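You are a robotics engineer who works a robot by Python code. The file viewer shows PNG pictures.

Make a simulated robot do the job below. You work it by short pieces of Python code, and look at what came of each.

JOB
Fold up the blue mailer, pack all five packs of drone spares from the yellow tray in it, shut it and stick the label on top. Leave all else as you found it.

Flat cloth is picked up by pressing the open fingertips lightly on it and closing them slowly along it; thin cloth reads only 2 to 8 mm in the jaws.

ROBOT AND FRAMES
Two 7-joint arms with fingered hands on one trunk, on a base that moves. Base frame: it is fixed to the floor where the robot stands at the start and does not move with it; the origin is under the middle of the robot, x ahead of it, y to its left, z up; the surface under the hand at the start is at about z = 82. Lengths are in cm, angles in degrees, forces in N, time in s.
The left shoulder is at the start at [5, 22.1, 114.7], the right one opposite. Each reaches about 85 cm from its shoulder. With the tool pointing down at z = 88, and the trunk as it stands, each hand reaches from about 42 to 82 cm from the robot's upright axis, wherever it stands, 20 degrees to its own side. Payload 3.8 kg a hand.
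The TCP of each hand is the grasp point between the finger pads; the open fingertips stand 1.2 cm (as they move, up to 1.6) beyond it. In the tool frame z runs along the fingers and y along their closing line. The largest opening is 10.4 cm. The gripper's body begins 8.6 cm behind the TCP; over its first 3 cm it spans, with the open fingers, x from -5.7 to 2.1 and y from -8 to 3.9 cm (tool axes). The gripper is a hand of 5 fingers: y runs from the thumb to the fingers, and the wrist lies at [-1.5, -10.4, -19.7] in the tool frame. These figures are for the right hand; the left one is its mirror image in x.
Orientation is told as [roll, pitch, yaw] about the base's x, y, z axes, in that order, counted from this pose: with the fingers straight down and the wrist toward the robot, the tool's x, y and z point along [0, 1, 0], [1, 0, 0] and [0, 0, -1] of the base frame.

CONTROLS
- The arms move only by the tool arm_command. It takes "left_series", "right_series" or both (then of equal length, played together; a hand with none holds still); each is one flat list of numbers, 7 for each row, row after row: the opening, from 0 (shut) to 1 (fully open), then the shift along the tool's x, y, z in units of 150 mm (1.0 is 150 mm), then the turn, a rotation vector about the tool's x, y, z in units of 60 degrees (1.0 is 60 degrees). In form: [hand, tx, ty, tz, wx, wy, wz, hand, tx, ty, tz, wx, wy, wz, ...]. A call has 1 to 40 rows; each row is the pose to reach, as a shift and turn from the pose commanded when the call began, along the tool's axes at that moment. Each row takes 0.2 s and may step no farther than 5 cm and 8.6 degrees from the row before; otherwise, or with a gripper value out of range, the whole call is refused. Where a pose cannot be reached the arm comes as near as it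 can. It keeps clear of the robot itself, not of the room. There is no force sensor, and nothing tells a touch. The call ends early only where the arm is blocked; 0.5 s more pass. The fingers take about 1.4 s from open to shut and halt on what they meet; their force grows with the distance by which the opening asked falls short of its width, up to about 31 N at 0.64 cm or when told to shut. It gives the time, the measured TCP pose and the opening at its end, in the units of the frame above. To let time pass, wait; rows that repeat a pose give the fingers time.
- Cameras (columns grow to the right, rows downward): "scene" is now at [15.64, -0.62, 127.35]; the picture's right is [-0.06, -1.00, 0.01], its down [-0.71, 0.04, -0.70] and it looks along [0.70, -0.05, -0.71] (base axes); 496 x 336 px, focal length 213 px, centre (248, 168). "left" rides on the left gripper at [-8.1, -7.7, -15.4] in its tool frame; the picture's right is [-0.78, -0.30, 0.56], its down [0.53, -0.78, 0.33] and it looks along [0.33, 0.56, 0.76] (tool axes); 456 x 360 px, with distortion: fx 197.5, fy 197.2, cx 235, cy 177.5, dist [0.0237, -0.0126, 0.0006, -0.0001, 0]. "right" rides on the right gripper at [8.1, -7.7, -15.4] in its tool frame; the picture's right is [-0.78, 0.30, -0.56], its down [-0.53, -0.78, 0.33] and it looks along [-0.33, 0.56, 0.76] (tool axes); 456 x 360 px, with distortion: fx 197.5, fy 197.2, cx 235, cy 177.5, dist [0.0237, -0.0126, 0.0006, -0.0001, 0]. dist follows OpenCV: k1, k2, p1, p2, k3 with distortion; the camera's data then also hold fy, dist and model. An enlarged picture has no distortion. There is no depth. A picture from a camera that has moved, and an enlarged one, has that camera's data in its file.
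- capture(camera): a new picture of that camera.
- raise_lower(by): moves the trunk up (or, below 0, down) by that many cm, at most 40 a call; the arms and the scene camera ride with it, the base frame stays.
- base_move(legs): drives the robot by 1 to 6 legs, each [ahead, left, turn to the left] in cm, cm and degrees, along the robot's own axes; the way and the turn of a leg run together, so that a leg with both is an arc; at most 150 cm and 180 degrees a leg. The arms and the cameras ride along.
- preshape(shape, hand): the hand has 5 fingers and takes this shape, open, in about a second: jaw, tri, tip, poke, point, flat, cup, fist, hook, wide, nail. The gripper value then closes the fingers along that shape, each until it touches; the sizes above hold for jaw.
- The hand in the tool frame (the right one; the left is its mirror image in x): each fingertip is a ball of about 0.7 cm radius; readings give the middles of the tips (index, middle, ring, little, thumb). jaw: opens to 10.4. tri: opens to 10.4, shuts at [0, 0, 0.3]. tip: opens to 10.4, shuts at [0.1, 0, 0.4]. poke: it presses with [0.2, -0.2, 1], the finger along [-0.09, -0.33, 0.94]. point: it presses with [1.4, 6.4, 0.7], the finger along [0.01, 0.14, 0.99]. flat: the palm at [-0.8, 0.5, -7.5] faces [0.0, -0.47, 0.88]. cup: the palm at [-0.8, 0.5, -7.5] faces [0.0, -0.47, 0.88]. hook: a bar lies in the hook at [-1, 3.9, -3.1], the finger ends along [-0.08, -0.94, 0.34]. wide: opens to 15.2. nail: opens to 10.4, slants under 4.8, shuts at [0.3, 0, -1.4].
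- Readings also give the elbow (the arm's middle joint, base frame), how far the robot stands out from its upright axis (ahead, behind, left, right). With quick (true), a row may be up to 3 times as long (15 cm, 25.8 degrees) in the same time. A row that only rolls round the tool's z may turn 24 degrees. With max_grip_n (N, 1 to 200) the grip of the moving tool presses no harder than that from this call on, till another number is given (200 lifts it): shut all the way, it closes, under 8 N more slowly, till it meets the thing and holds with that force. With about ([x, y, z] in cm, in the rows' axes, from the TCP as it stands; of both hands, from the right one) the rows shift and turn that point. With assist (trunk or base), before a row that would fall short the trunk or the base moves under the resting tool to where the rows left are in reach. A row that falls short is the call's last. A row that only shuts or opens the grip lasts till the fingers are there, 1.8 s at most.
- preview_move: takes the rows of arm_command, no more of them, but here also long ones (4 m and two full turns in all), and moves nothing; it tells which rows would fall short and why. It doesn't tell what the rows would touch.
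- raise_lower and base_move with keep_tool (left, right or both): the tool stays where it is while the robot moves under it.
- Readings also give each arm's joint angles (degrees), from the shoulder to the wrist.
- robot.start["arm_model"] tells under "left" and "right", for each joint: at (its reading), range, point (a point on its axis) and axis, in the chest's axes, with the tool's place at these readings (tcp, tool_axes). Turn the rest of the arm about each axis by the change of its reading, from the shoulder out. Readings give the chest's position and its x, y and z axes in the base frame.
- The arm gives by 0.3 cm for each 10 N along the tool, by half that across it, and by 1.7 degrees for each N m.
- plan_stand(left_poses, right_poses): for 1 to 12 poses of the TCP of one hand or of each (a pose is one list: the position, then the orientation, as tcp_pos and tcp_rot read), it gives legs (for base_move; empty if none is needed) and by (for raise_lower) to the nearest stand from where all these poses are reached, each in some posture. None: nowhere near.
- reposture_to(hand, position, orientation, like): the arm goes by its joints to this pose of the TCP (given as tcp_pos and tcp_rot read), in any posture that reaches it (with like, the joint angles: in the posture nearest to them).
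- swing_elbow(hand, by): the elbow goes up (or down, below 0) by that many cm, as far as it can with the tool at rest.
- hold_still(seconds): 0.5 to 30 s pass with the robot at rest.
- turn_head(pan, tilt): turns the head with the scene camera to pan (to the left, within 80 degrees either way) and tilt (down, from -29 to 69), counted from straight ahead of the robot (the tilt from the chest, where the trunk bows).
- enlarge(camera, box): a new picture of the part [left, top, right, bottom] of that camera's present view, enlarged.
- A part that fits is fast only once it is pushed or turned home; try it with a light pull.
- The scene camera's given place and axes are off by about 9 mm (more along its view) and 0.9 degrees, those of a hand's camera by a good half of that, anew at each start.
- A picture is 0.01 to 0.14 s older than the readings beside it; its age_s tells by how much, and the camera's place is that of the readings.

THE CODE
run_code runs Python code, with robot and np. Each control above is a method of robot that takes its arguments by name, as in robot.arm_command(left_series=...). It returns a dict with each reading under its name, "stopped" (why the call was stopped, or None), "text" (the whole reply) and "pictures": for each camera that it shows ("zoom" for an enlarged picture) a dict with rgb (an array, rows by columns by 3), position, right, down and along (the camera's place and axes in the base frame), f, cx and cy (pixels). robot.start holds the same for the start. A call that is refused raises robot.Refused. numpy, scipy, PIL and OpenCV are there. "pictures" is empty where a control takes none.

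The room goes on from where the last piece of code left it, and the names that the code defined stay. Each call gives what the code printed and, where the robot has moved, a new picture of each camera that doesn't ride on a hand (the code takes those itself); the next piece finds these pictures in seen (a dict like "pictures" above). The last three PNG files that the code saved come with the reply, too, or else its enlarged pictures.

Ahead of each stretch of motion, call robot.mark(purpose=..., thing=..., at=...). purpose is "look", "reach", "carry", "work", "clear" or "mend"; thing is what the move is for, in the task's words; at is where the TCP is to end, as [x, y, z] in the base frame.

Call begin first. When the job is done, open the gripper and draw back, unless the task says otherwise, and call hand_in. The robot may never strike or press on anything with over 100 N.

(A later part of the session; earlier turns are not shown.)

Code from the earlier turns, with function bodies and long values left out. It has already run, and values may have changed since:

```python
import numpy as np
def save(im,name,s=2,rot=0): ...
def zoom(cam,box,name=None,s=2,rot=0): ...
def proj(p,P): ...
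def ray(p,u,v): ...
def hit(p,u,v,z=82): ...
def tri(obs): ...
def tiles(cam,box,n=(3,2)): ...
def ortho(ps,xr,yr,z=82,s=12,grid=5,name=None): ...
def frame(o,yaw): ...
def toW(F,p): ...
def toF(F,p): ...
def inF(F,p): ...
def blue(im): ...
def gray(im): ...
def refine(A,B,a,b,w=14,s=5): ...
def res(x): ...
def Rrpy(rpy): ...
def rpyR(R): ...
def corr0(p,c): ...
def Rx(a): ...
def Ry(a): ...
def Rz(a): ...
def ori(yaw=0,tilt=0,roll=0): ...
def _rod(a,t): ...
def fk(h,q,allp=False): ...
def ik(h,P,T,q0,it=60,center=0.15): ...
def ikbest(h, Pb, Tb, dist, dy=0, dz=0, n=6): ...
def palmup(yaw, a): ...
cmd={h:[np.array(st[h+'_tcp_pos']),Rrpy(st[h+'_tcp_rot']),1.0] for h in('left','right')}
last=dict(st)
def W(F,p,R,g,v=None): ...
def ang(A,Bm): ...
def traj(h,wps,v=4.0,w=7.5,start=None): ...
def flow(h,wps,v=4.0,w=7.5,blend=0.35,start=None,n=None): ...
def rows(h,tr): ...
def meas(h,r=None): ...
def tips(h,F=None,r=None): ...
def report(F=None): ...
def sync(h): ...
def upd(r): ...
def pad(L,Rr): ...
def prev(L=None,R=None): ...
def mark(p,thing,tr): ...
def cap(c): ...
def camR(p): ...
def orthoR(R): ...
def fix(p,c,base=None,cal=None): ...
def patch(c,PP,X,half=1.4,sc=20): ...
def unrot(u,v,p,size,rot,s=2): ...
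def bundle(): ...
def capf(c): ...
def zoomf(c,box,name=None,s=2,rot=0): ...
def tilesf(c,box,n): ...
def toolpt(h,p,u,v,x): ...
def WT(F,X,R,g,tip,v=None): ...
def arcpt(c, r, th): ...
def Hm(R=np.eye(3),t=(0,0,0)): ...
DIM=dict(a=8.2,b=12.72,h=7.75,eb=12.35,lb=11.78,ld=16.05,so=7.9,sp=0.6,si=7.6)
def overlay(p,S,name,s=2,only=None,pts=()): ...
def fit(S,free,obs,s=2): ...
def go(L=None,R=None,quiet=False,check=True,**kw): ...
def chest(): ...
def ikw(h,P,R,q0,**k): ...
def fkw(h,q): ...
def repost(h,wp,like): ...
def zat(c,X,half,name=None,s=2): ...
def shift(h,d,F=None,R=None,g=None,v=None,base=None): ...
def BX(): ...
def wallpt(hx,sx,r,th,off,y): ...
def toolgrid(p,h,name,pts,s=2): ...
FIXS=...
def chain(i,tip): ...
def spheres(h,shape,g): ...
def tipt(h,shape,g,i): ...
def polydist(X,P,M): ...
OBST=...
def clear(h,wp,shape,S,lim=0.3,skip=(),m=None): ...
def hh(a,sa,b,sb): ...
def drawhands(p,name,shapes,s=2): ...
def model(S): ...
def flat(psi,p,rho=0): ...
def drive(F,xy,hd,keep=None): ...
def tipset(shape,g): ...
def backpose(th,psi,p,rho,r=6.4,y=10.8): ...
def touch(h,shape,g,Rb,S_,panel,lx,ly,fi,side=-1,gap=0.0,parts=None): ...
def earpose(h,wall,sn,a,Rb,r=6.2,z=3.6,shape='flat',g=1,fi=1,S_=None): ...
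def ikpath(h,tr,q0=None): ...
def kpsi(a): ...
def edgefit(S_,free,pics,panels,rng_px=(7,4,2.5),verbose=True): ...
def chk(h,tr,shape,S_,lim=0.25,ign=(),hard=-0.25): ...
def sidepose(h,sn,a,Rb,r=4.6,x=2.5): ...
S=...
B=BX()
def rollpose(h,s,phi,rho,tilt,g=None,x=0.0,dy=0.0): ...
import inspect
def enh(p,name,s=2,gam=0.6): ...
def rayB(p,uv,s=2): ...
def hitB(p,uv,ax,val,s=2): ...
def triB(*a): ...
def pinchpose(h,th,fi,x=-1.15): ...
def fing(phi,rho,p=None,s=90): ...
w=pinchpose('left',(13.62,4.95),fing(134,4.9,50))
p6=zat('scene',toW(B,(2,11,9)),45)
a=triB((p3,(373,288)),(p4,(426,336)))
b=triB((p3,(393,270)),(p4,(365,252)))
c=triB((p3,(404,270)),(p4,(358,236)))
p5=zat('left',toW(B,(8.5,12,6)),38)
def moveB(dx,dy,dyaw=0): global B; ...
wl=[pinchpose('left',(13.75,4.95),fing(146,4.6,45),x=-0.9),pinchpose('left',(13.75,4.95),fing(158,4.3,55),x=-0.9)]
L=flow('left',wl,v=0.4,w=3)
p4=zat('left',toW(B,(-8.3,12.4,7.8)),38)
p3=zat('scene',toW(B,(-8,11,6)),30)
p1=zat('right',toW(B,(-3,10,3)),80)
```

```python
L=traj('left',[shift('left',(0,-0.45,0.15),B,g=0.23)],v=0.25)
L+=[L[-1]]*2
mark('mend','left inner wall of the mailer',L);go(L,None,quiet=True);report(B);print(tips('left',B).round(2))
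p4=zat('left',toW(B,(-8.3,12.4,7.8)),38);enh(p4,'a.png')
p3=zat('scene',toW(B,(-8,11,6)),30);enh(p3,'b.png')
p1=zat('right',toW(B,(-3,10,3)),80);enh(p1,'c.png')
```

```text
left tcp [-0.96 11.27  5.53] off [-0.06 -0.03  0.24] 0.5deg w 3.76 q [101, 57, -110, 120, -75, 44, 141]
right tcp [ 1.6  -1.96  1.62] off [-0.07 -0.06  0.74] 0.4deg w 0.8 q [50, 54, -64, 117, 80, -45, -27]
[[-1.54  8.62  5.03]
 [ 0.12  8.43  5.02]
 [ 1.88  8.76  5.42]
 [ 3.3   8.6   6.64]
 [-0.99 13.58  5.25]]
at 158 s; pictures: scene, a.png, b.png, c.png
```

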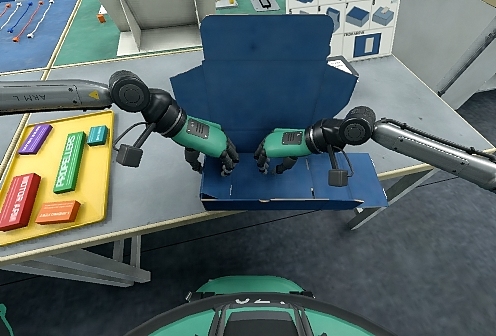

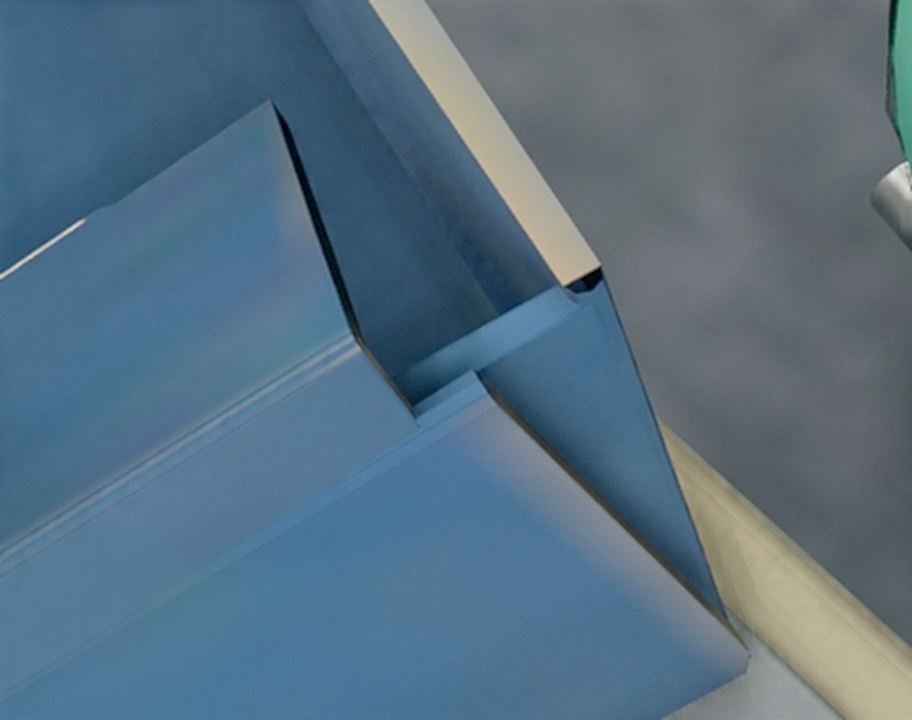

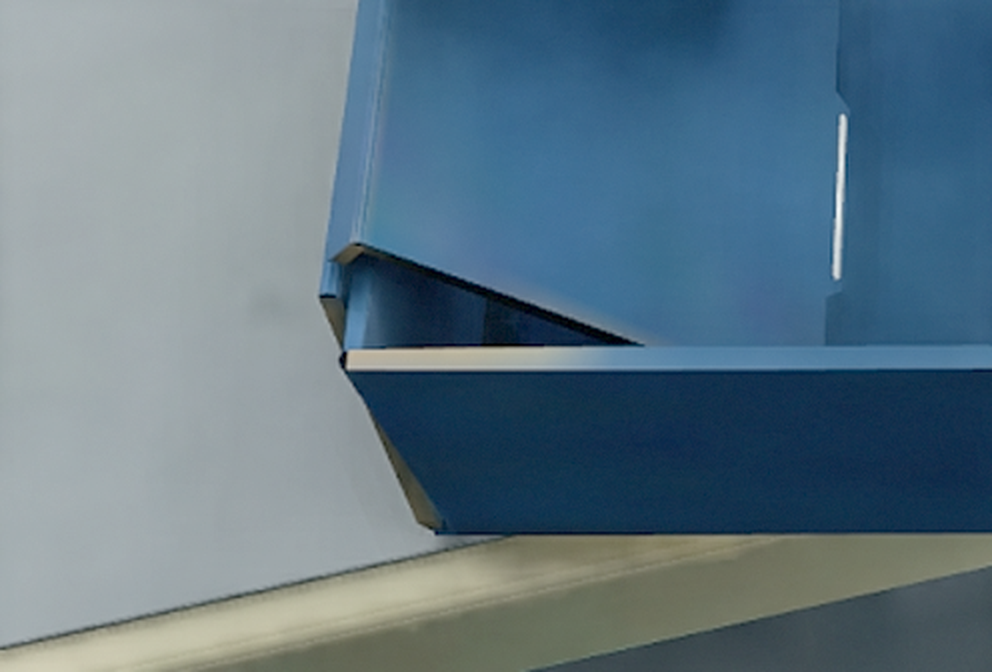

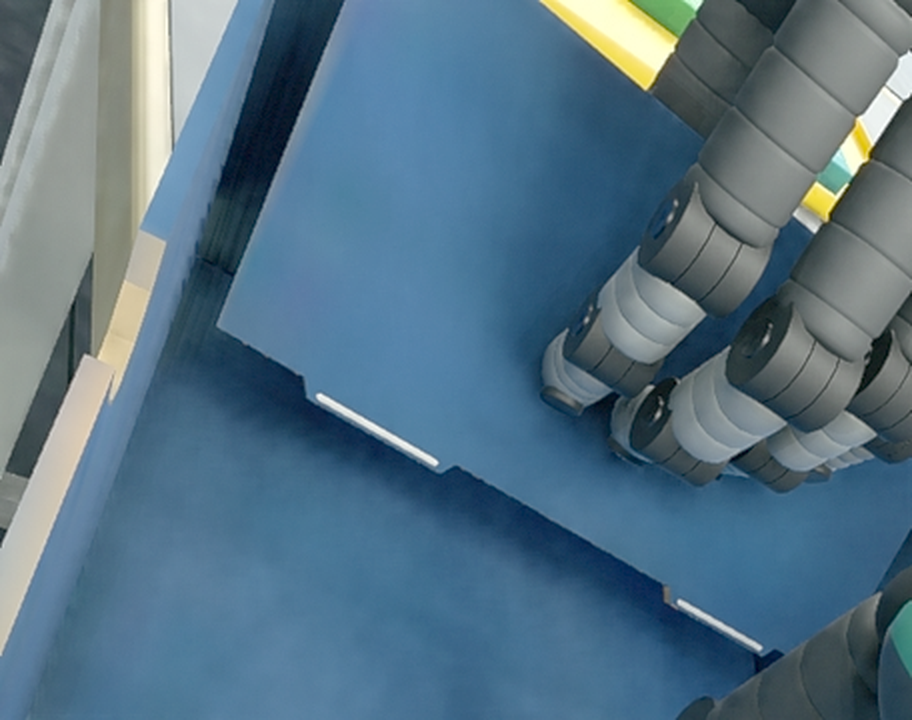

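```python
def tilt_of(h):
    R=B['R'].T@cmd[h][1];k=1 if h=='left' else -1;return np.degrees(np.arctan2(-k*R[1,2],-R[2,2]))
print(tilt_of('left'),toF(B,cmd['left'][0]))
Pm,Rm=meas('left');th_t=np.array(last['left_fingertips'])[4];print(th_t)
w=WT(B,(-0.95,13.42,3.75),ori(-90,-9),0.23,th_t)
print(toF(B,w[0]),toF(B,w[0]+np.array(last['left_fingertips'])@w[1].T).round(2))
L=flow('left',[w],v=0.45,w=3);print(len(L))
mark('work','left inner wall of the mailer',L);go(L,None,quiet=True);report(B);print(tips('left',B).round(2))
p4=zat('left',toW(B,(-8.3,12.4,7.8)),38);enh(p4,'a.png')
p3=zat('scene',toW(B,(-8,11,6)),30);enh(p3,'b.png')
p1=zat('right',toW(B,(-3,10,3)),80);enh(p1,'c.png')
```

```text
-2.513011900207199 [-0.9        11.29818094  5.28949484]
[-0.02 -2.3   0.37]
[-0.93       11.09043606  3.75564542] [[-1.52  8.53  2.94]
 [ 0.14  8.33  2.9 ]
 [ 1.9   8.6   3.33]
 [ 3.33  8.29  4.52]
 [-0.95 13.42  3.75]]
5
left tcp [-0.84 10.71  4.9 ] off [ 0.09 -0.38  1.14] 1.4deg w 3.92 q [103, 52, -112, 119, -81, 46, 149]
right tcp [ 1.54 -2.04  1.55] off [-0.13 -0.14  0.67] 0.5deg w 0.6 q [50, 54, -64, 117, 80, -45, -27]
[[-1.47  8.14  4.11]
 [ 0.25  7.94  4.12]
 [ 2.    8.22  4.56]
 [ 3.42  7.94  5.76]
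 [-1.01 13.46  4.91]]
at 159 s; pictures: scene, a.png, b.png, c.png
```

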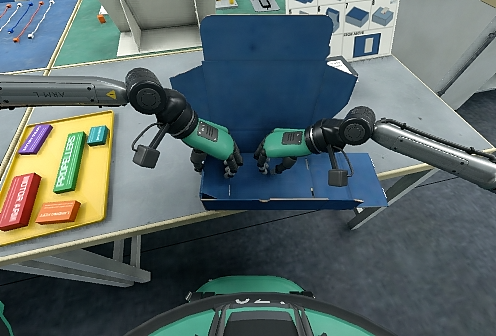

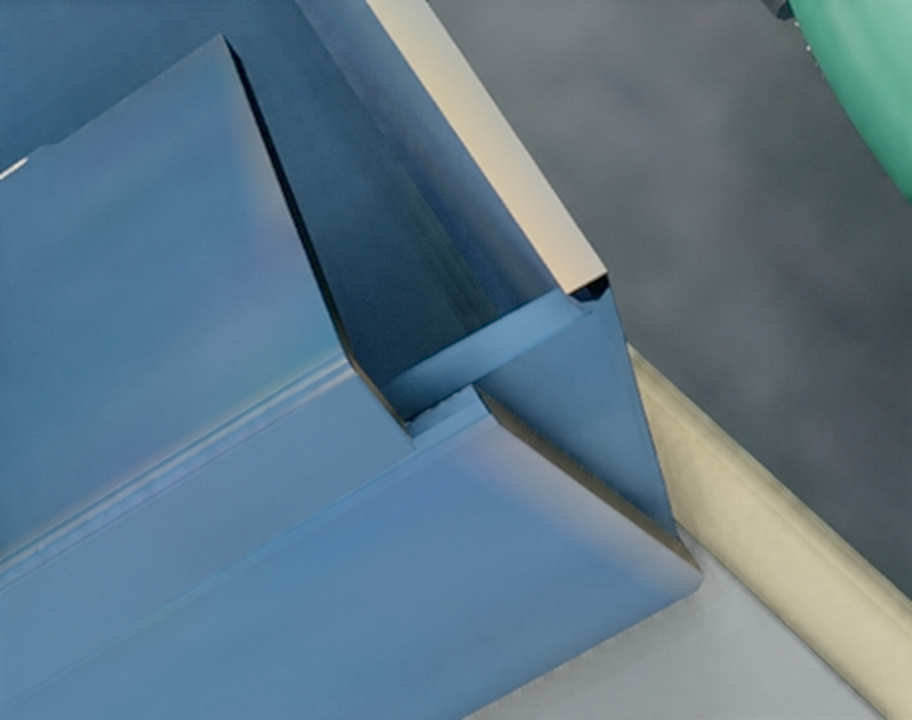

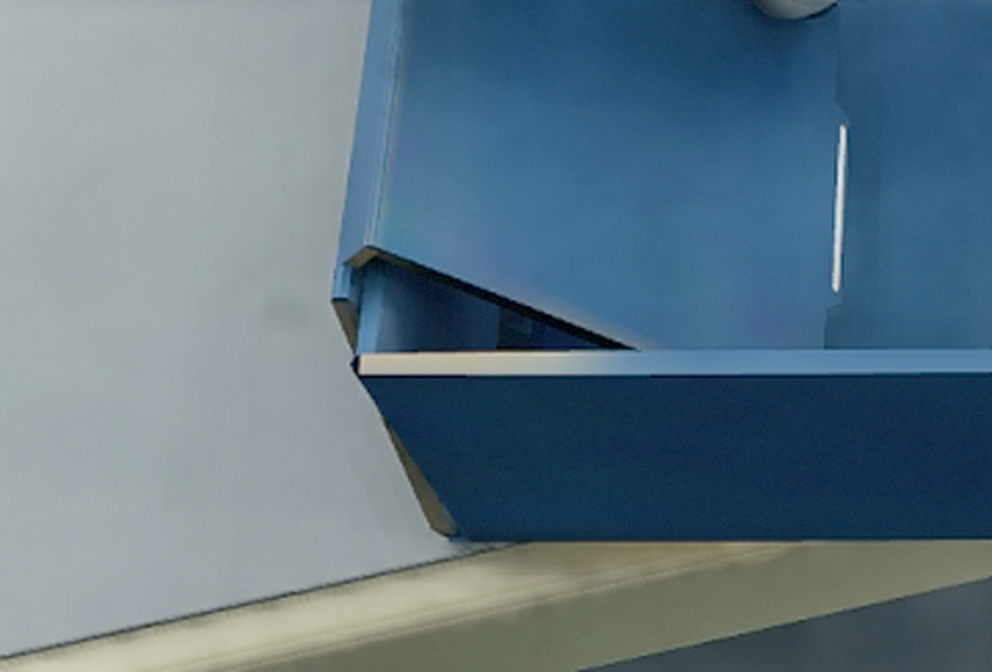

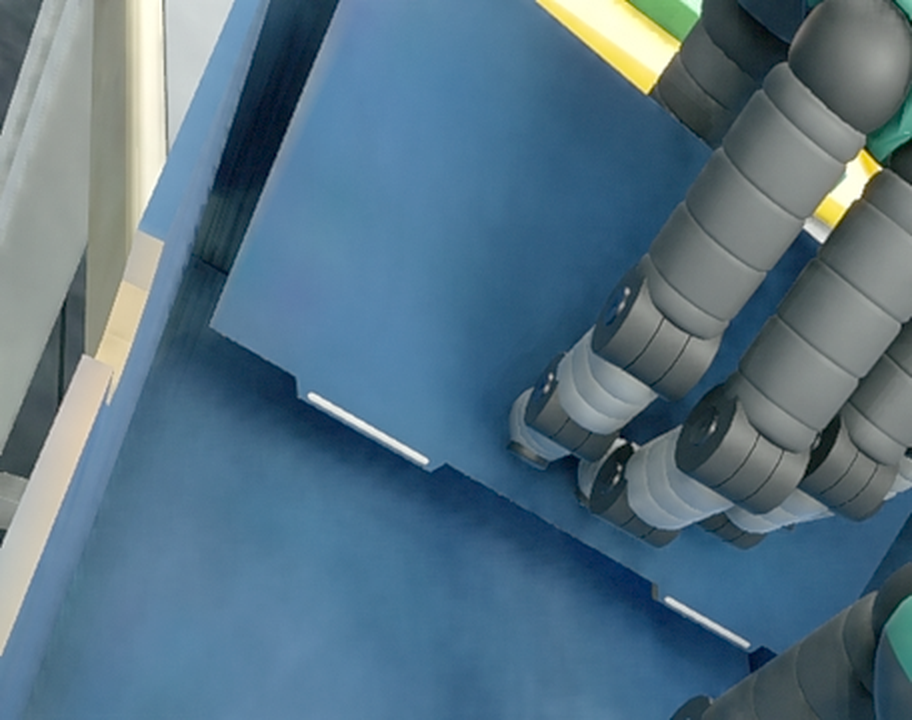

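```python
w=pinchpose('left',(13.45,4.6),fing(129,5.3,32)-np.array([0,0.3]),x=-0.9)
L=flow('left',[w],v=0.6,w=5);print(len(L),toF(B,w[0]),w[2])
mark('mend','left inner wall of the mailer',L);go(L,None,quiet=True);report(B);print(tips('left',B).round(2))
print(OBST)
```

```text
6 [-0.9        10.62504456  5.38081008] 0.40757476839661355
left tcp [-0.91 10.68  5.34] off [-0.01  0.06 -0.04] 0.4deg w 4.31 q [92, 63, -105, 118, -62, 39, 123]
right tcp [ 1.65 -1.96  1.71] off [-0.02 -0.07  0.83] 0.5deg w 0.66 q [50, 54, -64, 117, 80, -45, -27]
[[-1.57  7.68  5.38]
 [ 0.25  7.64  5.47]
 [ 1.91  7.99  5.78]
 [ 3.4   8.09  7.08]
 [-0.89 13.51  4.45]]
{'table': ((-17.4, -75, -4), (55, 62, 0)), 'tray': ((-14, 35.3, 0), (22, 61, 1.3)), 'disp': ((12, -36.6, 0), (23.7, -24.6, 7.4)), 'label': ((9.9, -34.7, 7.2), (13, -26.8, 7.5)), 'sign': ((29, -62, 0), (42, -20.5, 28)), 'red': ((-11, 53, 0), (2.2, 58, 2.7)), 'green': ((-4.3, 44, 0), (14.5, 48.6, 1.9)), 'teal': ((9, 38.8, 0), (15.3, 43, 2.1)), 'orange': ((-12.5, 42.5, 0), (-6.7, 50, 2.3)), 'purple': ((8.5, 53.5, 0), (19.3, 59.5, 2.4))}
at 161 s; pictures: scene
```

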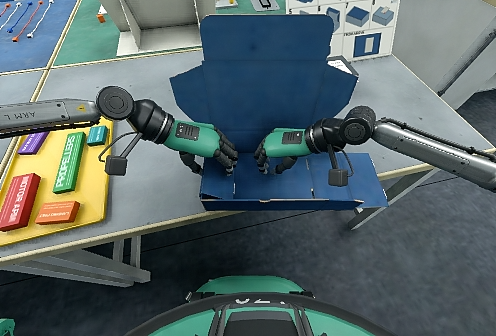

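```python
print(FIXS[:3],len(FIXS))
S.update(pL=32,iL=97)
pz=zoomf('scene',[160,5,400,225])
pr=capf('right')
S2=edgefit(S,['x','y','yaw','F','K'],[pz,pr],{'F':None,'eFR':None,'sR':[2],'iR':[0,11],'lid':[1,3],'dL':None,'dR':None,'tuck':None,'eKR':[1,2]})
overlay(pz,S2,'a.png',2);overlay(pr,S2,'b.png',2);print(S)
```

```text
[('wrist', (-1.5, -10.4, -19.7), 5.0), ('flange', (-1.5, -8, -16.5), 3.3), ('flange', (-1.5, -6, -13.8), 3.1)] 19
{'x': -11.07, 'y': 0.4, 'yaw': -13.21, 'F': 82.43, 'K': 82.45} n 257 med 0.076
{'x': -11.140390182874913, 'y': 0.3657779607506431, 'yaw': -13.77, 'F': 81.77, 'K': 80.47, 'lid': -1.33, 'eKL': 90, 'eFL': 90, 'tuck': 7.72, 'sL': 90, 'pL': 32, 'iL': 97}
at 161 s; pictures: a.png, b.png
```

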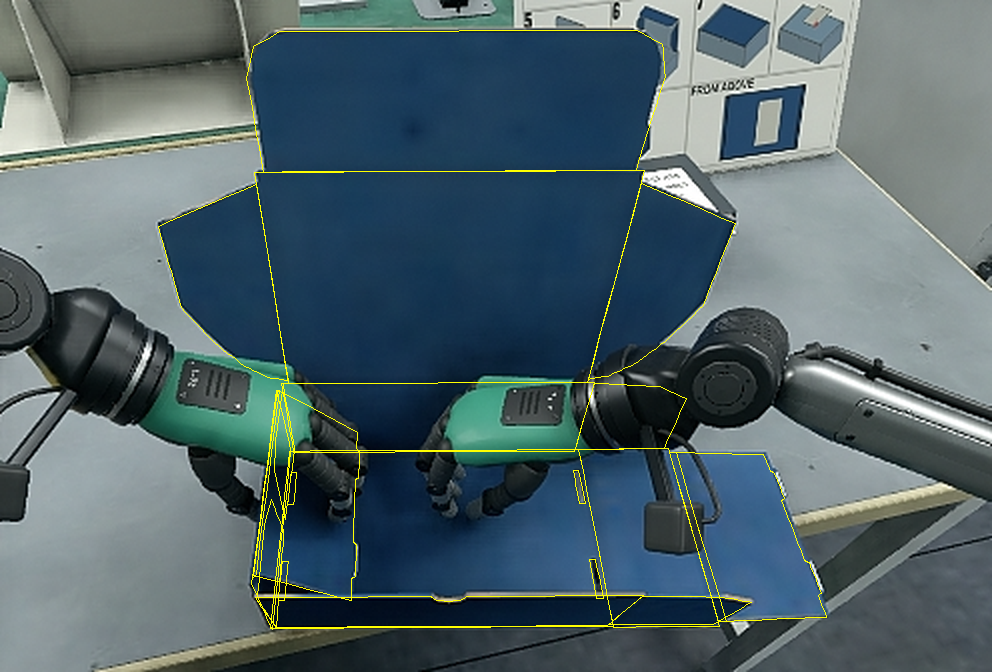

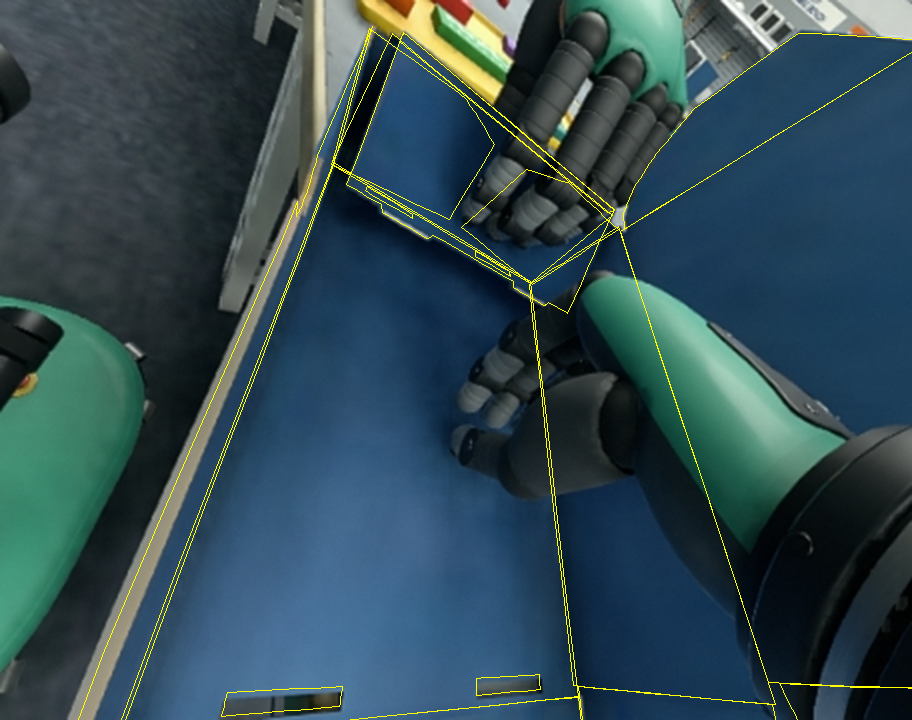

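```python
S.update(S2);B=BX()
_tipset2=tipset
def tipset(shape,g):
    if shape=='wide':
        w=15.2*g;t=_tipset2('jaw',w/10.4).copy();t[:,2]-=1.6*max(0,(w-9)/6.2)**2;return t
    return _tipset2(shape,g)
thW=lambda g:tipt('right','wide',g,4)
A_=WT(B,(-11.0,-17.2,5.9),ori(-20,0,50),1.0,thW(1))
B_=WT(B,(-5.5,-16.3,5.9),ori(-22,0,50),1.0,thW(1))
C_=WT(B,(-5.7,-15.6,5.8),ori(0,0,50),1.0,thW(1))
D_=WT(B,(-6.2,-15.3,5.8),ori(0,0,50),0.75,thW(0.75))
P0=(A_[0]+B['R']@np.array([-0.5,-3.5,3.5]),A_[1],1.0,None)
T1=flow('right',[shift('right',(-0.5,-1.5,9.5),B,g=0.1),W(B,(-1.5,-14,15),ori(45,5,18),0.4),W(B,(-3,-21.5,13.5),ori(5,0,40),0.7),P0],v=4,w=8)
chk('right',T1[1:],'jaw',S,0.8,hard=-9)
T2=flow('right',[A_,B_,C_,D_],v=1.6,w=5,blend=0.15,start=P0[:3])
chk('right',T2,'wide',S,0.4,hard=-9)
for w in(P0,A_,B_,C_,D_): print(toF(B,w[0]+tipset('wide',w[2])@w[1].T).round(1).tolist())
prev(None,T1+T2)
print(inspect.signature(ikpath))
```

```text
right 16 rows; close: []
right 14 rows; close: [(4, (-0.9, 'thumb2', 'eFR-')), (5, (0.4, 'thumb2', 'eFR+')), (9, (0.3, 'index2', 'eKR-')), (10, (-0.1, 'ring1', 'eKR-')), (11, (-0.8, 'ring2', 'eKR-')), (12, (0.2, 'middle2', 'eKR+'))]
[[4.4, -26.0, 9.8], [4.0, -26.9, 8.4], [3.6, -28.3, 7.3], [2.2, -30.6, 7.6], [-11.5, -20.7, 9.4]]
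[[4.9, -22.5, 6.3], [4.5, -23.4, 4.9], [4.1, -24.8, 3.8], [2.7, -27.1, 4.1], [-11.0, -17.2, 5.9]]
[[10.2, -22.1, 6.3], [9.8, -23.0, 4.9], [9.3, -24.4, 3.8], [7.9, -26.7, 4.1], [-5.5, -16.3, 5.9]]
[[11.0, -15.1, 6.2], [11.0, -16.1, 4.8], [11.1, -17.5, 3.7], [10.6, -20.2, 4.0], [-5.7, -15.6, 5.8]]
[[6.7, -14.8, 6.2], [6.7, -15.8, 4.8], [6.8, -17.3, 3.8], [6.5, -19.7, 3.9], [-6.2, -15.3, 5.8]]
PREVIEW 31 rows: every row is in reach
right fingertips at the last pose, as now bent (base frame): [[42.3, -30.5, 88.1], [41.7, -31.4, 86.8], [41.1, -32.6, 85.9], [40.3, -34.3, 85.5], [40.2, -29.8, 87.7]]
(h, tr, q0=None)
at 161 s; pictures: scene
```

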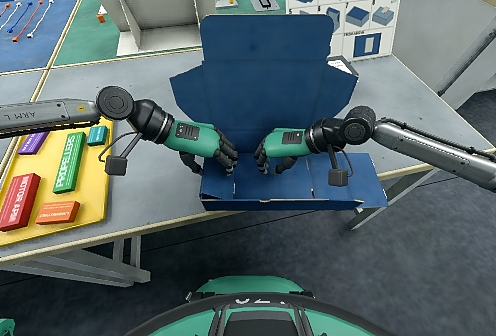

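```python
wl=pinchpose('left',(13.45,4.15),fing(129,5.3,32)-np.array([0,0.35]),x=-0.9);wl=(wl[0],wl[1],cmd['left'][2],None)
L=traj('left',[wl],v=0.3)
mark('reach','right ears of the mailer',T1);go(L,T1,quiet=True)
r=upd(robot.preshape(shape='wide',hand='right'));cmd['right'][2]=1.0
report(B);print(np.array(last['right_fingertips']).round(2).tolist());print(tips('left',B).round(2))
pz=zoomf('scene',[160,5,400,225]);pr=capf('right')
overlay(pz,S,'a.png',2);overlay(pr,S,'b.png',2)
p4=zat('left',toW(B,(-8.3,12.4,7.8)),38);enh(p4,'c.png')
```

```text
left tcp [-0.85 10.61  5.21] off [ 0.05 -0.04  0.08] 0.4deg w 3.97 q [88, 64, -103, 118, -57, 37, 117]
right tcp [ -3.38 -22.72   8.67] off [-0.15 -0.19  0.2 ] 0.1deg w 14.99 q [55, 113, -91, 142, 133, 11, 2]
[[0.62, 8.23, -1.4], [-1.07, 8.25, -1.2], [-2.81, 8.16, -1.42], [-4.38, 7.35, -3.23], [-0.02, -8.33, -1.47]]
[[-1.44  7.77  5.48]
 [ 0.27  7.77  5.51]
 [ 1.98  7.96  5.82]
 [ 3.47  8.14  7.11]
 [-0.83 13.23  4.17]]
at 166 s; pictures: scene, a.png, b.png, c.png
```

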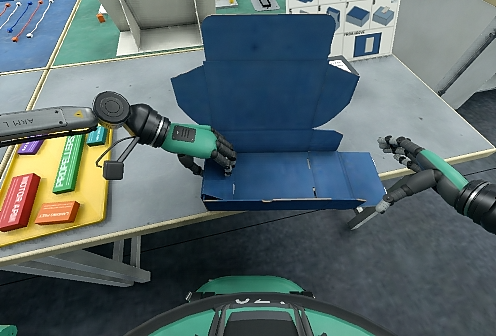

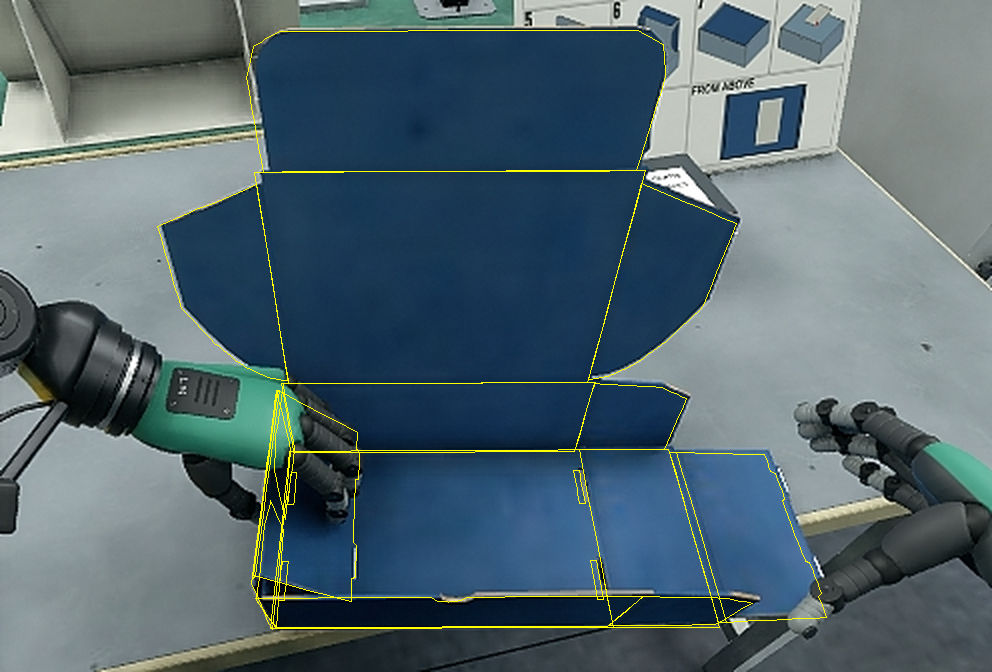

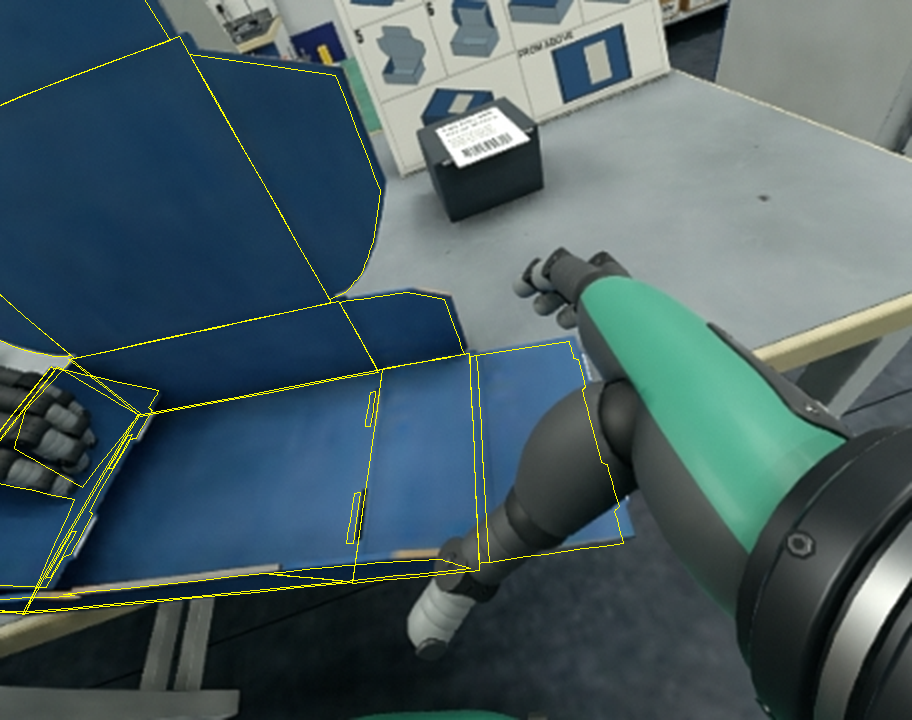

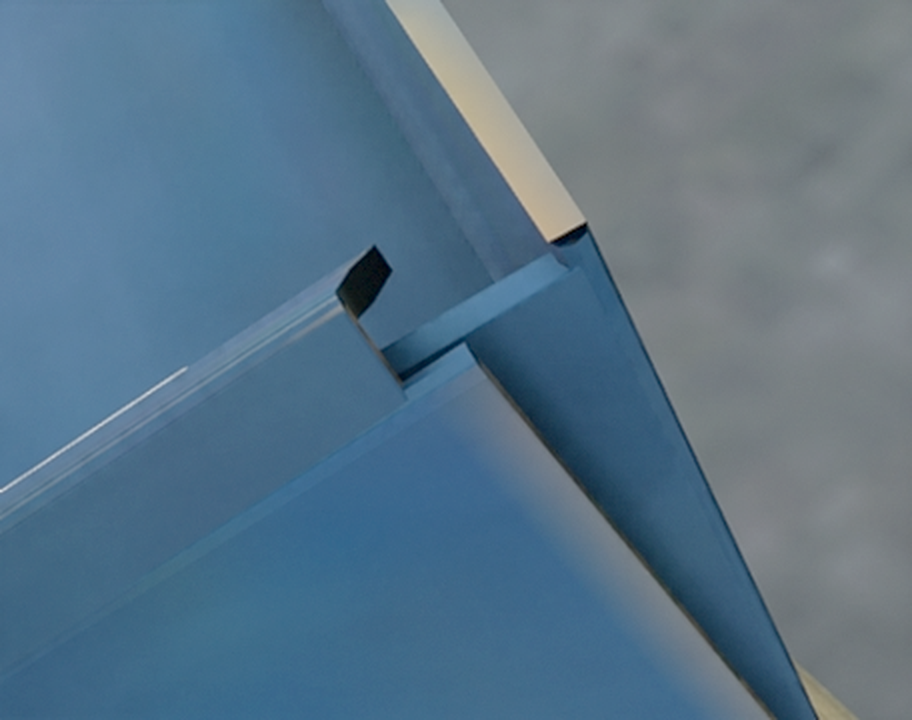

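```python
S2=edgefit(S,['x','y','yaw','F','K'],[pz,pr],{'F':None,'eFR':None,'sR':None,'iR':[0,11],'lid':[1,3],'dL':None,'dR':None,'tuck':None,'eKR':[1,2,3]})
S.update(S2);B=BX();print(tips('left',B).round(2))
A_=WT(B,(-11.0,-17.2,5.9),ori(-20,0,50),1.0,thW(1))
B_=WT(B,(-5.3,-16.3,5.9),ori(-22,0,50),1.0,thW(1))
C_=WT(B,(-5.5,-15.5,5.8),ori(0,0,50),1.0,thW(1))
D_=WT(B,(-6.0,-15.2,5.8),ori(0,0,50),0.75,thW(0.75))
T2=flow('right',[A_,B_,C_],v=1.6,w=5,blend=0.12)
T2+=flow('right',[D_],v=0.7,start=T2[-1])
for w in T2: print(toF(B,w[0]+tipset('wide',w[2])[[0,2,4]]@w[1].T).round(1).tolist())
mark('work','right ears of the mailer',T2);go(None,T2,quiet=True);report(B);print(tips('right',B).round(2))
pz=zoomf('scene',[160,5,400,225]);pr=capf('right')
save(pz['rgb'],'a.png',2);save(pr['rgb'],'b.png',2)
p4=zat('left',toW(B,(-8.3,12.4,7.8)),38);enh(p4,'c.png')
```

```text
{'x': -11.19, 'y': -0.02, 'yaw': -12.61, 'F': 82.83, 'K': 81.89} n 345 med 0.076
[[-1.33  8.22  5.48]
 [ 0.38  8.2   5.51]
 [ 2.09  8.37  5.82]
 [ 3.58  8.54  7.11]
 [-0.66 13.68  4.17]]
[[4.2, -25.2, 9.4], [3.4, -27.5, 6.9], [-11.6, -19.8, 9.0]]
[[4.4, -24.3, 8.3], [3.7, -26.6, 5.8], [-11.4, -18.9, 7.9]]
[[4.7, -23.2, 7.1], [3.9, -25.5, 4.6], [-11.2, -17.9, 6.7]]
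[[5.6, -22.4, 6.3], [4.9, -24.7, 3.8], [-10.2, -17.1, 5.9]]
[[7.2, -22.3, 6.3], [6.4, -24.6, 3.8], [-8.6, -16.8, 5.9]]
[[8.7, -22.2, 6.3], [7.9, -24.5, 3.8], [-7.0, -16.6, 5.9]]
[[10.3, -21.9, 6.3], [9.5, -24.1, 3.8], [-5.5, -16.3, 5.9]]
[[10.7, -20.3, 6.3], [10.1, -22.6, 3.8], [-5.5, -16.1, 5.9]]
[[10.9, -18.7, 6.2], [10.6, -21.1, 3.8], [-5.6, -15.9, 5.9]]
[[11.1, -17.1, 6.2], [10.9, -19.5, 3.7], [-5.6, -15.7, 5.8]]
[[11.2, -15.6, 6.2], [11.2, -18.0, 3.7], [-5.5, -15.6, 5.8]]
[[11.2, -15.0, 6.2], [11.3, -17.4, 3.7], [-5.5, -15.5, 5.8]]
[[10.9, -15.0, 6.2], [11.0, -17.4, 3.7], [-5.5, -15.4, 5.8]]
[[10.0, -14.9, 6.1], [10.1, -17.3, 3.7], [-5.6, -15.3, 5.7]]
[[9.0, -14.8, 6.1], [9.1, -17.2, 3.6], [-5.8, -15.2, 5.7]]
[[8.1, -14.7, 6.1], [8.2, -17.1, 3.7], [-5.9, -15.2, 5.7]]
[[7.2, -14.7, 6.2], [7.3, -17.1, 3.7], [-6.0, -15.2, 5.8]]
[[6.9, -14.7, 6.2], [7.0, -17.2, 3.8], [-6.0, -15.2, 5.8]]
left tcp [-0.72 11.08  5.19] off [ 0.04 -0.01  0.06] 0.5deg w 3.93 q [80, 63, -98, 115, -59, 38, 116]
right tcp [  0.41 -15.23   5.8 ] off [-0.09 -0.07  0.03] 0.4deg w 11.35 q [115, 89, -148, 126, 146, -2, -18]
[[  6.93 -14.89   6.26]
 [  6.84 -15.95   4.97]
 [  6.79 -17.19   3.89]
 [  6.6  -19.62   3.95]
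 [ -6.26 -15.3    5.91]]
at 171 s; pictures: scene, a.png, b.png, c.png
```

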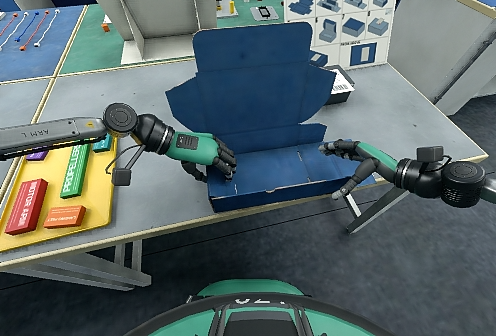

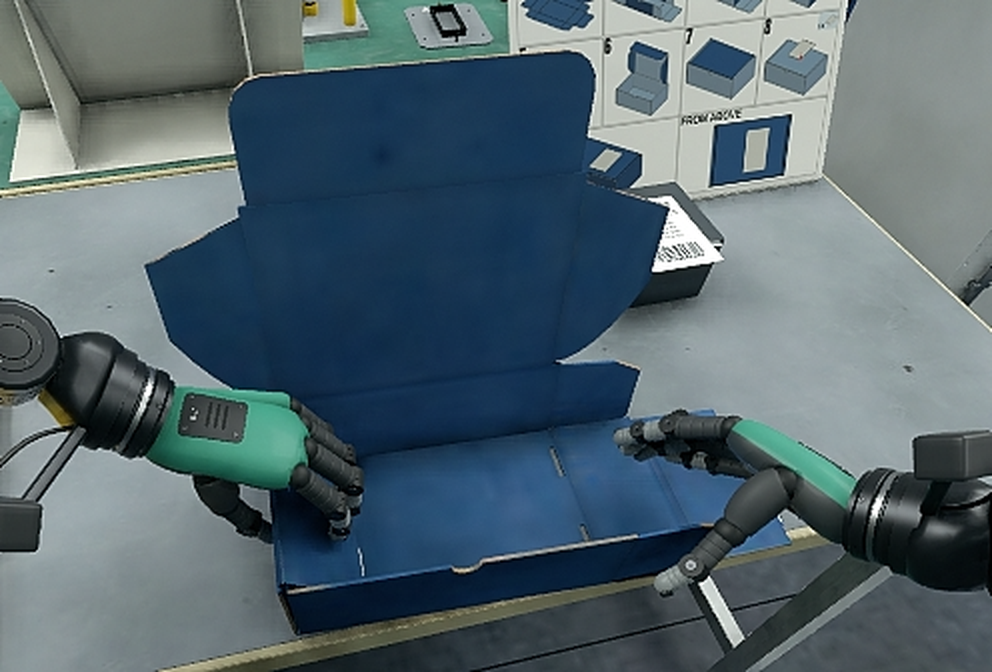

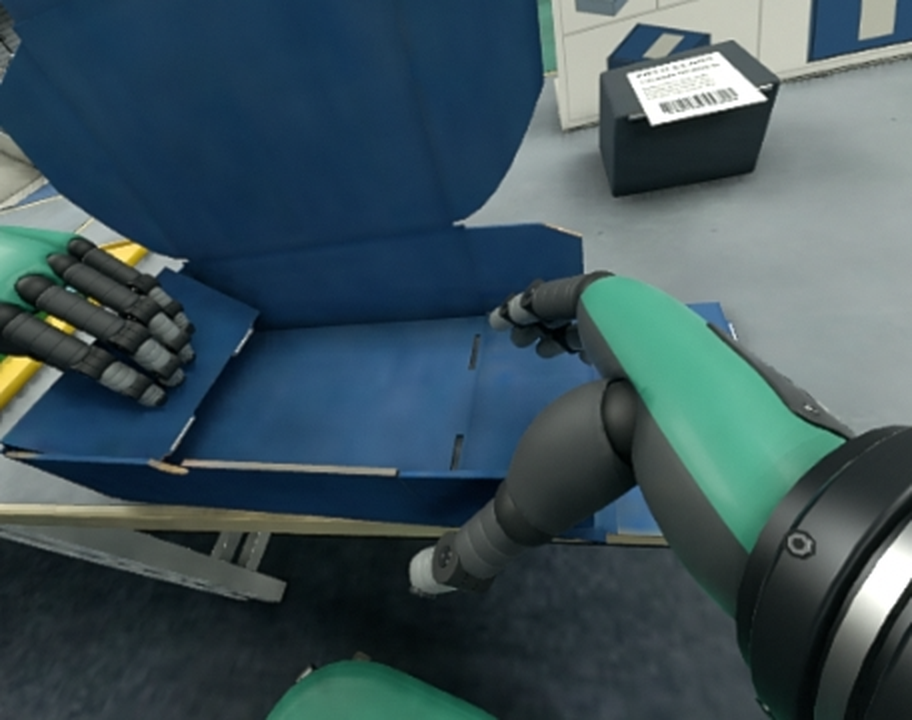

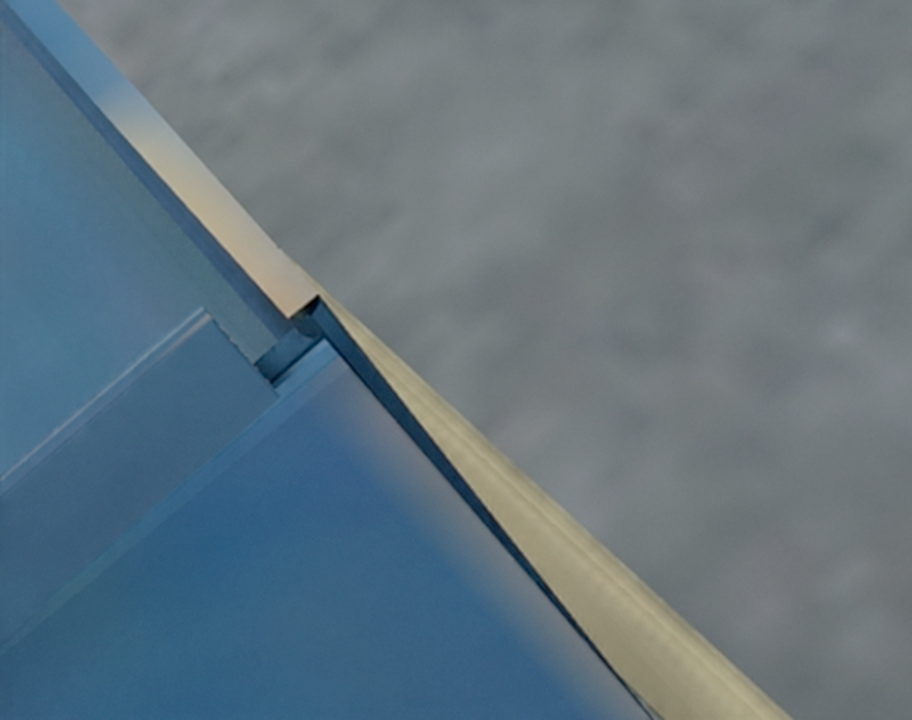

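```python
Sg=dict(S);piv=np.array([S['x'],S['y']])+(Rz(S['yaw'])@[0,11,0])[:2]
best=None
PAN={'F':None,'eFR':None,'sR':None,'iR':[0,11],'lid':[1,3],'dL':None,'dR':None,'tuck':None,'eKR':[1,2,3]}
for dy in (10,12,14):
    Sg=dict(S);Sg['yaw']=S['yaw']+dy;c=piv-(Rz(Sg['yaw'])@[0,11,0])[:2];Sg['x'],Sg['y']=c;Sg['F']=88
    S2=edgefit(Sg,['x','y','yaw','F','K'],[pz,pr],PAN,rng_px=(12,8,5,3))
overlay(pz,S2,'a.png',2);overlay(pr,S2,'b.png',2)
print(last['text'])
```

```text
{'x': -8.66, 'y': -0.38, 'yaw': -3.15, 'F': 88.23, 'K': 82.76} n 363 med 0.087
{'x': -8.66, 'y': -0.38, 'yaw': -3.15, 'F': 88.22, 'K': 82.78} n 364 med 0.087
{'x': -8.66, 'y': -0.37, 'yaw': -3.16, 'F': 88.22, 'K': 82.78} n 364 med 0.087
t: 170.6
left_tcp_pos: [53.34, -7.63, 87.26]
left_tcp_rot: [0.0, -13.8, -120.5]
left_grip_width: 3.93
left_shape: jaw
left_fingertips: [[-0.7, 2.8, 0.37], [1.12, 2.83, 0.39], [2.83, 2.72, 0.05], [4.32, 2.85, -1.24], [0.05, -2.83, 0.33]]
left_joint angles: [80.4, 63.2, -98.2, 115.0, -59.3, 38.0, 115.9]
left_elbow: [56.41, 35.45, 113.73]
right_tcp_pos: [41.2, -31.0, 87.87]
right_tcp_rot: [49.9, -0.3, -30.2]
right_grip_width: 11.35
right_shape: wide
right_fingertips: [[0.56, 6.52, 0.01], [-1.1, 6.43, 0.03], [-2.73, 6.38, -0.22], [-4.25, 6.2, -2.12], [0.04, -6.67, -0.17]]
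right_joint angles: [115.4, 88.7, -147.6, 125.6, 146.0, -2.1, -18.3]
right_elbow: [-3.73, -43.15, 117.09]
right joints allow a turn about the tool's z of: [0.0, 0.0]
trunk travel left (down, up): [-26.1, 19.5]
robot x, y, heading: [16.59, 4.66, -30.5]
stands out: [47.2, 33.6, 53.8, 58.0]
chest position: [16.59, 4.67, 118.97]
chest axes: [[0.8571, -0.5051, -0.101], [0.5077, 0.8615, 0.0], [0.0871, -0.0513, 0.9949]]
head pan, tilt: [0.0, 50.0]
at 171 s; pictures: a.png, b.png
```

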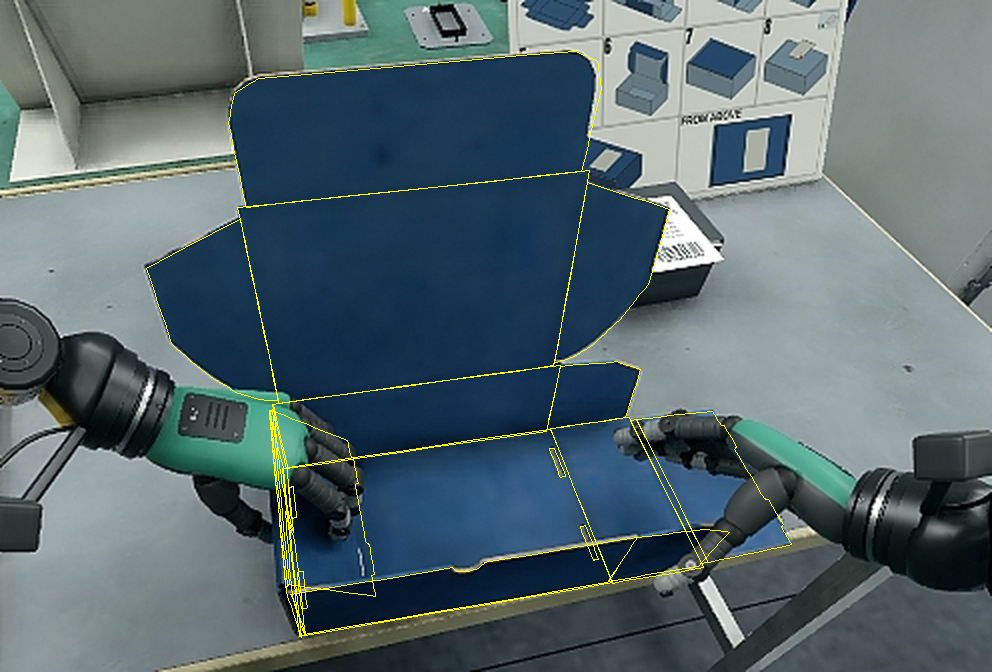

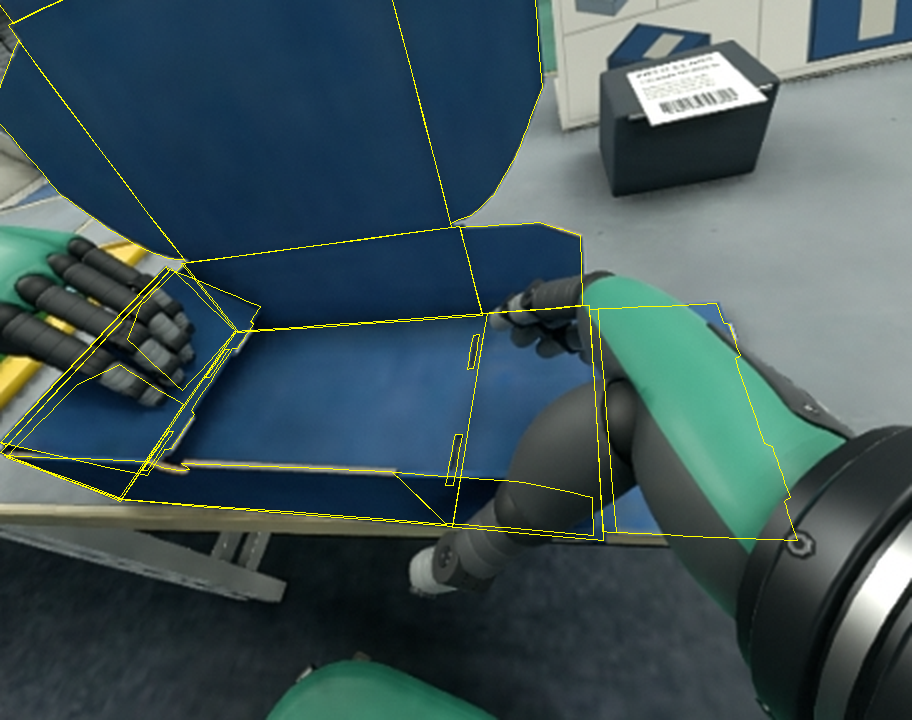

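```python
S.update(S2);B=BX();print(tips('left',B).round(2));print(tips('right',B).round(2))
print(clear('right',cmd['right'],'wide',S,1.5))
Rb=flat(88,38,-80)
for a in(-12,0,30,60,90,120,135):
    w=earpose('right','K','R',a,Rb,r=6,z=4);print(a,toF(B,w[0]).round(1),toF(B,w[0]+tipset('flat',1)@w[1].T).round(1).tolist(),[c for c in clear('right',w,'flat',{**S,'eKR':a},0.8) if not c[2].startswith('eKR')])
print(ang(B['R']@Rb,cmd['right'][1]))
```

```text
[[-2.61  8.62  5.5 ]
 [-0.83  8.27  5.49]
 [ 0.89  8.15  5.79]
 [ 2.39  8.07  7.07]
 [-0.92 13.88  4.19]]
[[  1.85 -15.62   6.26]
 [  1.59 -16.64   4.97]
 [  1.33 -17.86   3.89]
 [  0.74 -20.23   3.95]
 [-11.23 -13.85   5.91]]
[(0.9, 'thumb1', 'eFR-'), (1.2, 'thumb2', 'eFR-')]
-12 [ 19.1 -25.2   6. ] [[11.1, -20.2, 2.7], [11.3, -17.9, 3.7], [11.8, -17.4, 5.9], [12.8, -18.1, 9.2], [11.1, -25.4, 3.0]] []
0 [ 17.5 -25.6   6.2] [[9.6, -20.6, 2.9], [9.7, -18.4, 3.9], [10.3, -17.8, 6.1], [11.3, -18.5, 9.4], [9.6, -25.9, 3.2]] []
30 [ 14.2 -25.2   6.7] [[6.3, -20.2, 3.3], [6.4, -18.0, 4.4], [7.0, -17.4, 6.5], [8.0, -18.1, 9.8], [6.2, -25.5, 3.7]] []
60 [ 11.9 -23.5   7. ] [[3.9, -18.6, 3.6], [4.1, -16.3, 4.7], [4.6, -15.8, 6.8], [5.6, -16.5, 10.1], [3.9, -23.8, 4.0]] []
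90 [ 10.5 -20.9   7.1] [[2.6, -15.9, 3.8], [2.8, -13.6, 4.8], [3.3, -13.1, 7.0], [4.3, -13.8, 10.3], [2.6, -21.2, 4.1]] []
120 [ 10.6 -17.8   7.1] [[2.7, -12.8, 3.7], [2.9, -10.5, 4.8], [3.4, -10.0, 7.0], [4.4, -10.7, 10.3], [2.7, -18.0, 4.1]] []
135 [ 11.3 -16.3   7. ] [[3.4, -11.3, 3.7], [3.6, -9.0, 4.7], [4.1, -8.5, 6.9], [5.1, -9.2, 10.2], [3.4, -16.6, 4.0]] []
174.56981154648784
at 171 s; pictures: none, as the robot has not moved
```

```python
ix=lambda g:tipt('right','wide',g,0)
R0=B['R'].T@cmd['right'][1]
Rh=ori(-4,0,50)
w1=shift('right',(-0.8,-6.3,5.2),B,g=0.8)
w2=WT(B,(11.3,-22.3,10.3),Rh,0.7,ix(0.7))
w3=WT(B,(11.5,-15.6,6.0),Rh,0.6,ix(0.6))
w4=WT(B,(6.4,-15.4,6.0),Rh,0.55,ix(0.55))
T=flow('right',[w1,w2,w3],v=3,w=6,blend=0.25)
chk('right',T,'wide',S,0.7,hard=-0.1)
T+=flow('right',[w4],v=1.0,start=T[-1])
print(ikpath('right',T))
mark('mend','back wall of the mailer',T);go(None,T,quiet=True);report(B)
pz=zoomf('scene',[160,5,400,225]);pr=capf('right')
def pivot(S_,dy,pv=(0,11,0)):
    Sg=dict(S_);piv=np.array([S_['x'],S_['y']])+(Rz(S_['yaw'])@pv)[:2];Sg['yaw']=S_['yaw']+dy;Sg['x'],Sg['y']=piv-(Rz(Sg['yaw'])@pv)[:2];return Sg
for dy in(-3,-6): S2=edgefit({**pivot(S,dy),'K':88},['x','y','yaw','F','K','eKR'],[pz,pr],PAN,rng_px=(12,8,5,3))
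overlay(pz,S2,'a.png',2);overlay(pr,S2,'b.png',2)
p4=zat('left',toW(B,(-8.3,12.4,7.8)),38);enh(p4,'c.png')
```

```text
right 10 rows; close: []
([(np.float64(0.0), 19), (np.float64(0.0), 19), (np.float64(0.0), 20), (np.float64(0.0), 23), (np.float64(0.0), 21), (np.float64(0.0), 23), (np.float64(0.0), 29), (np.float64(0.0), 37), (np.float64(0.0), 43), (np.float64(0.0), 43), (np.float64(0.0), 42), (np.float64(0.0), 40), (np.float64(0.0), 39), (np.float64(0.0), 37), (np.float64(0.0), 35), (np.float64(0.0), 34), (np.float64(0.0), 33)], array([ 14.,  70., -31., 111., 105., -27.,  13.]))
left tcp [-1.41 11.28  5.2 ] off [0.07 0.   0.07] 0.4deg w 4.17 q [80, 63, -98, 115, -59, 38, 116]
right tcp [  1.5  -15.69   5.84] off [ 0.01 -0.01  0.09] 0.4deg w 8.34 q [74, 78, -99, 111, 142, -13, -12]
{'x': -9.61, 'y': -0.15, 'yaw': -8.37, 'F': 88.0, 'K': 90.92, 'eKR': 2.4} n 304 med 0.09
{'x': -9.63, 'y': -0.16, 'yaw': -8.32, 'F': 88.06, 'K': 90.92, 'eKR': 2.03} n 303 med 0.098
at 175 s; pictures: scene, a.png, b.png, c.png
```

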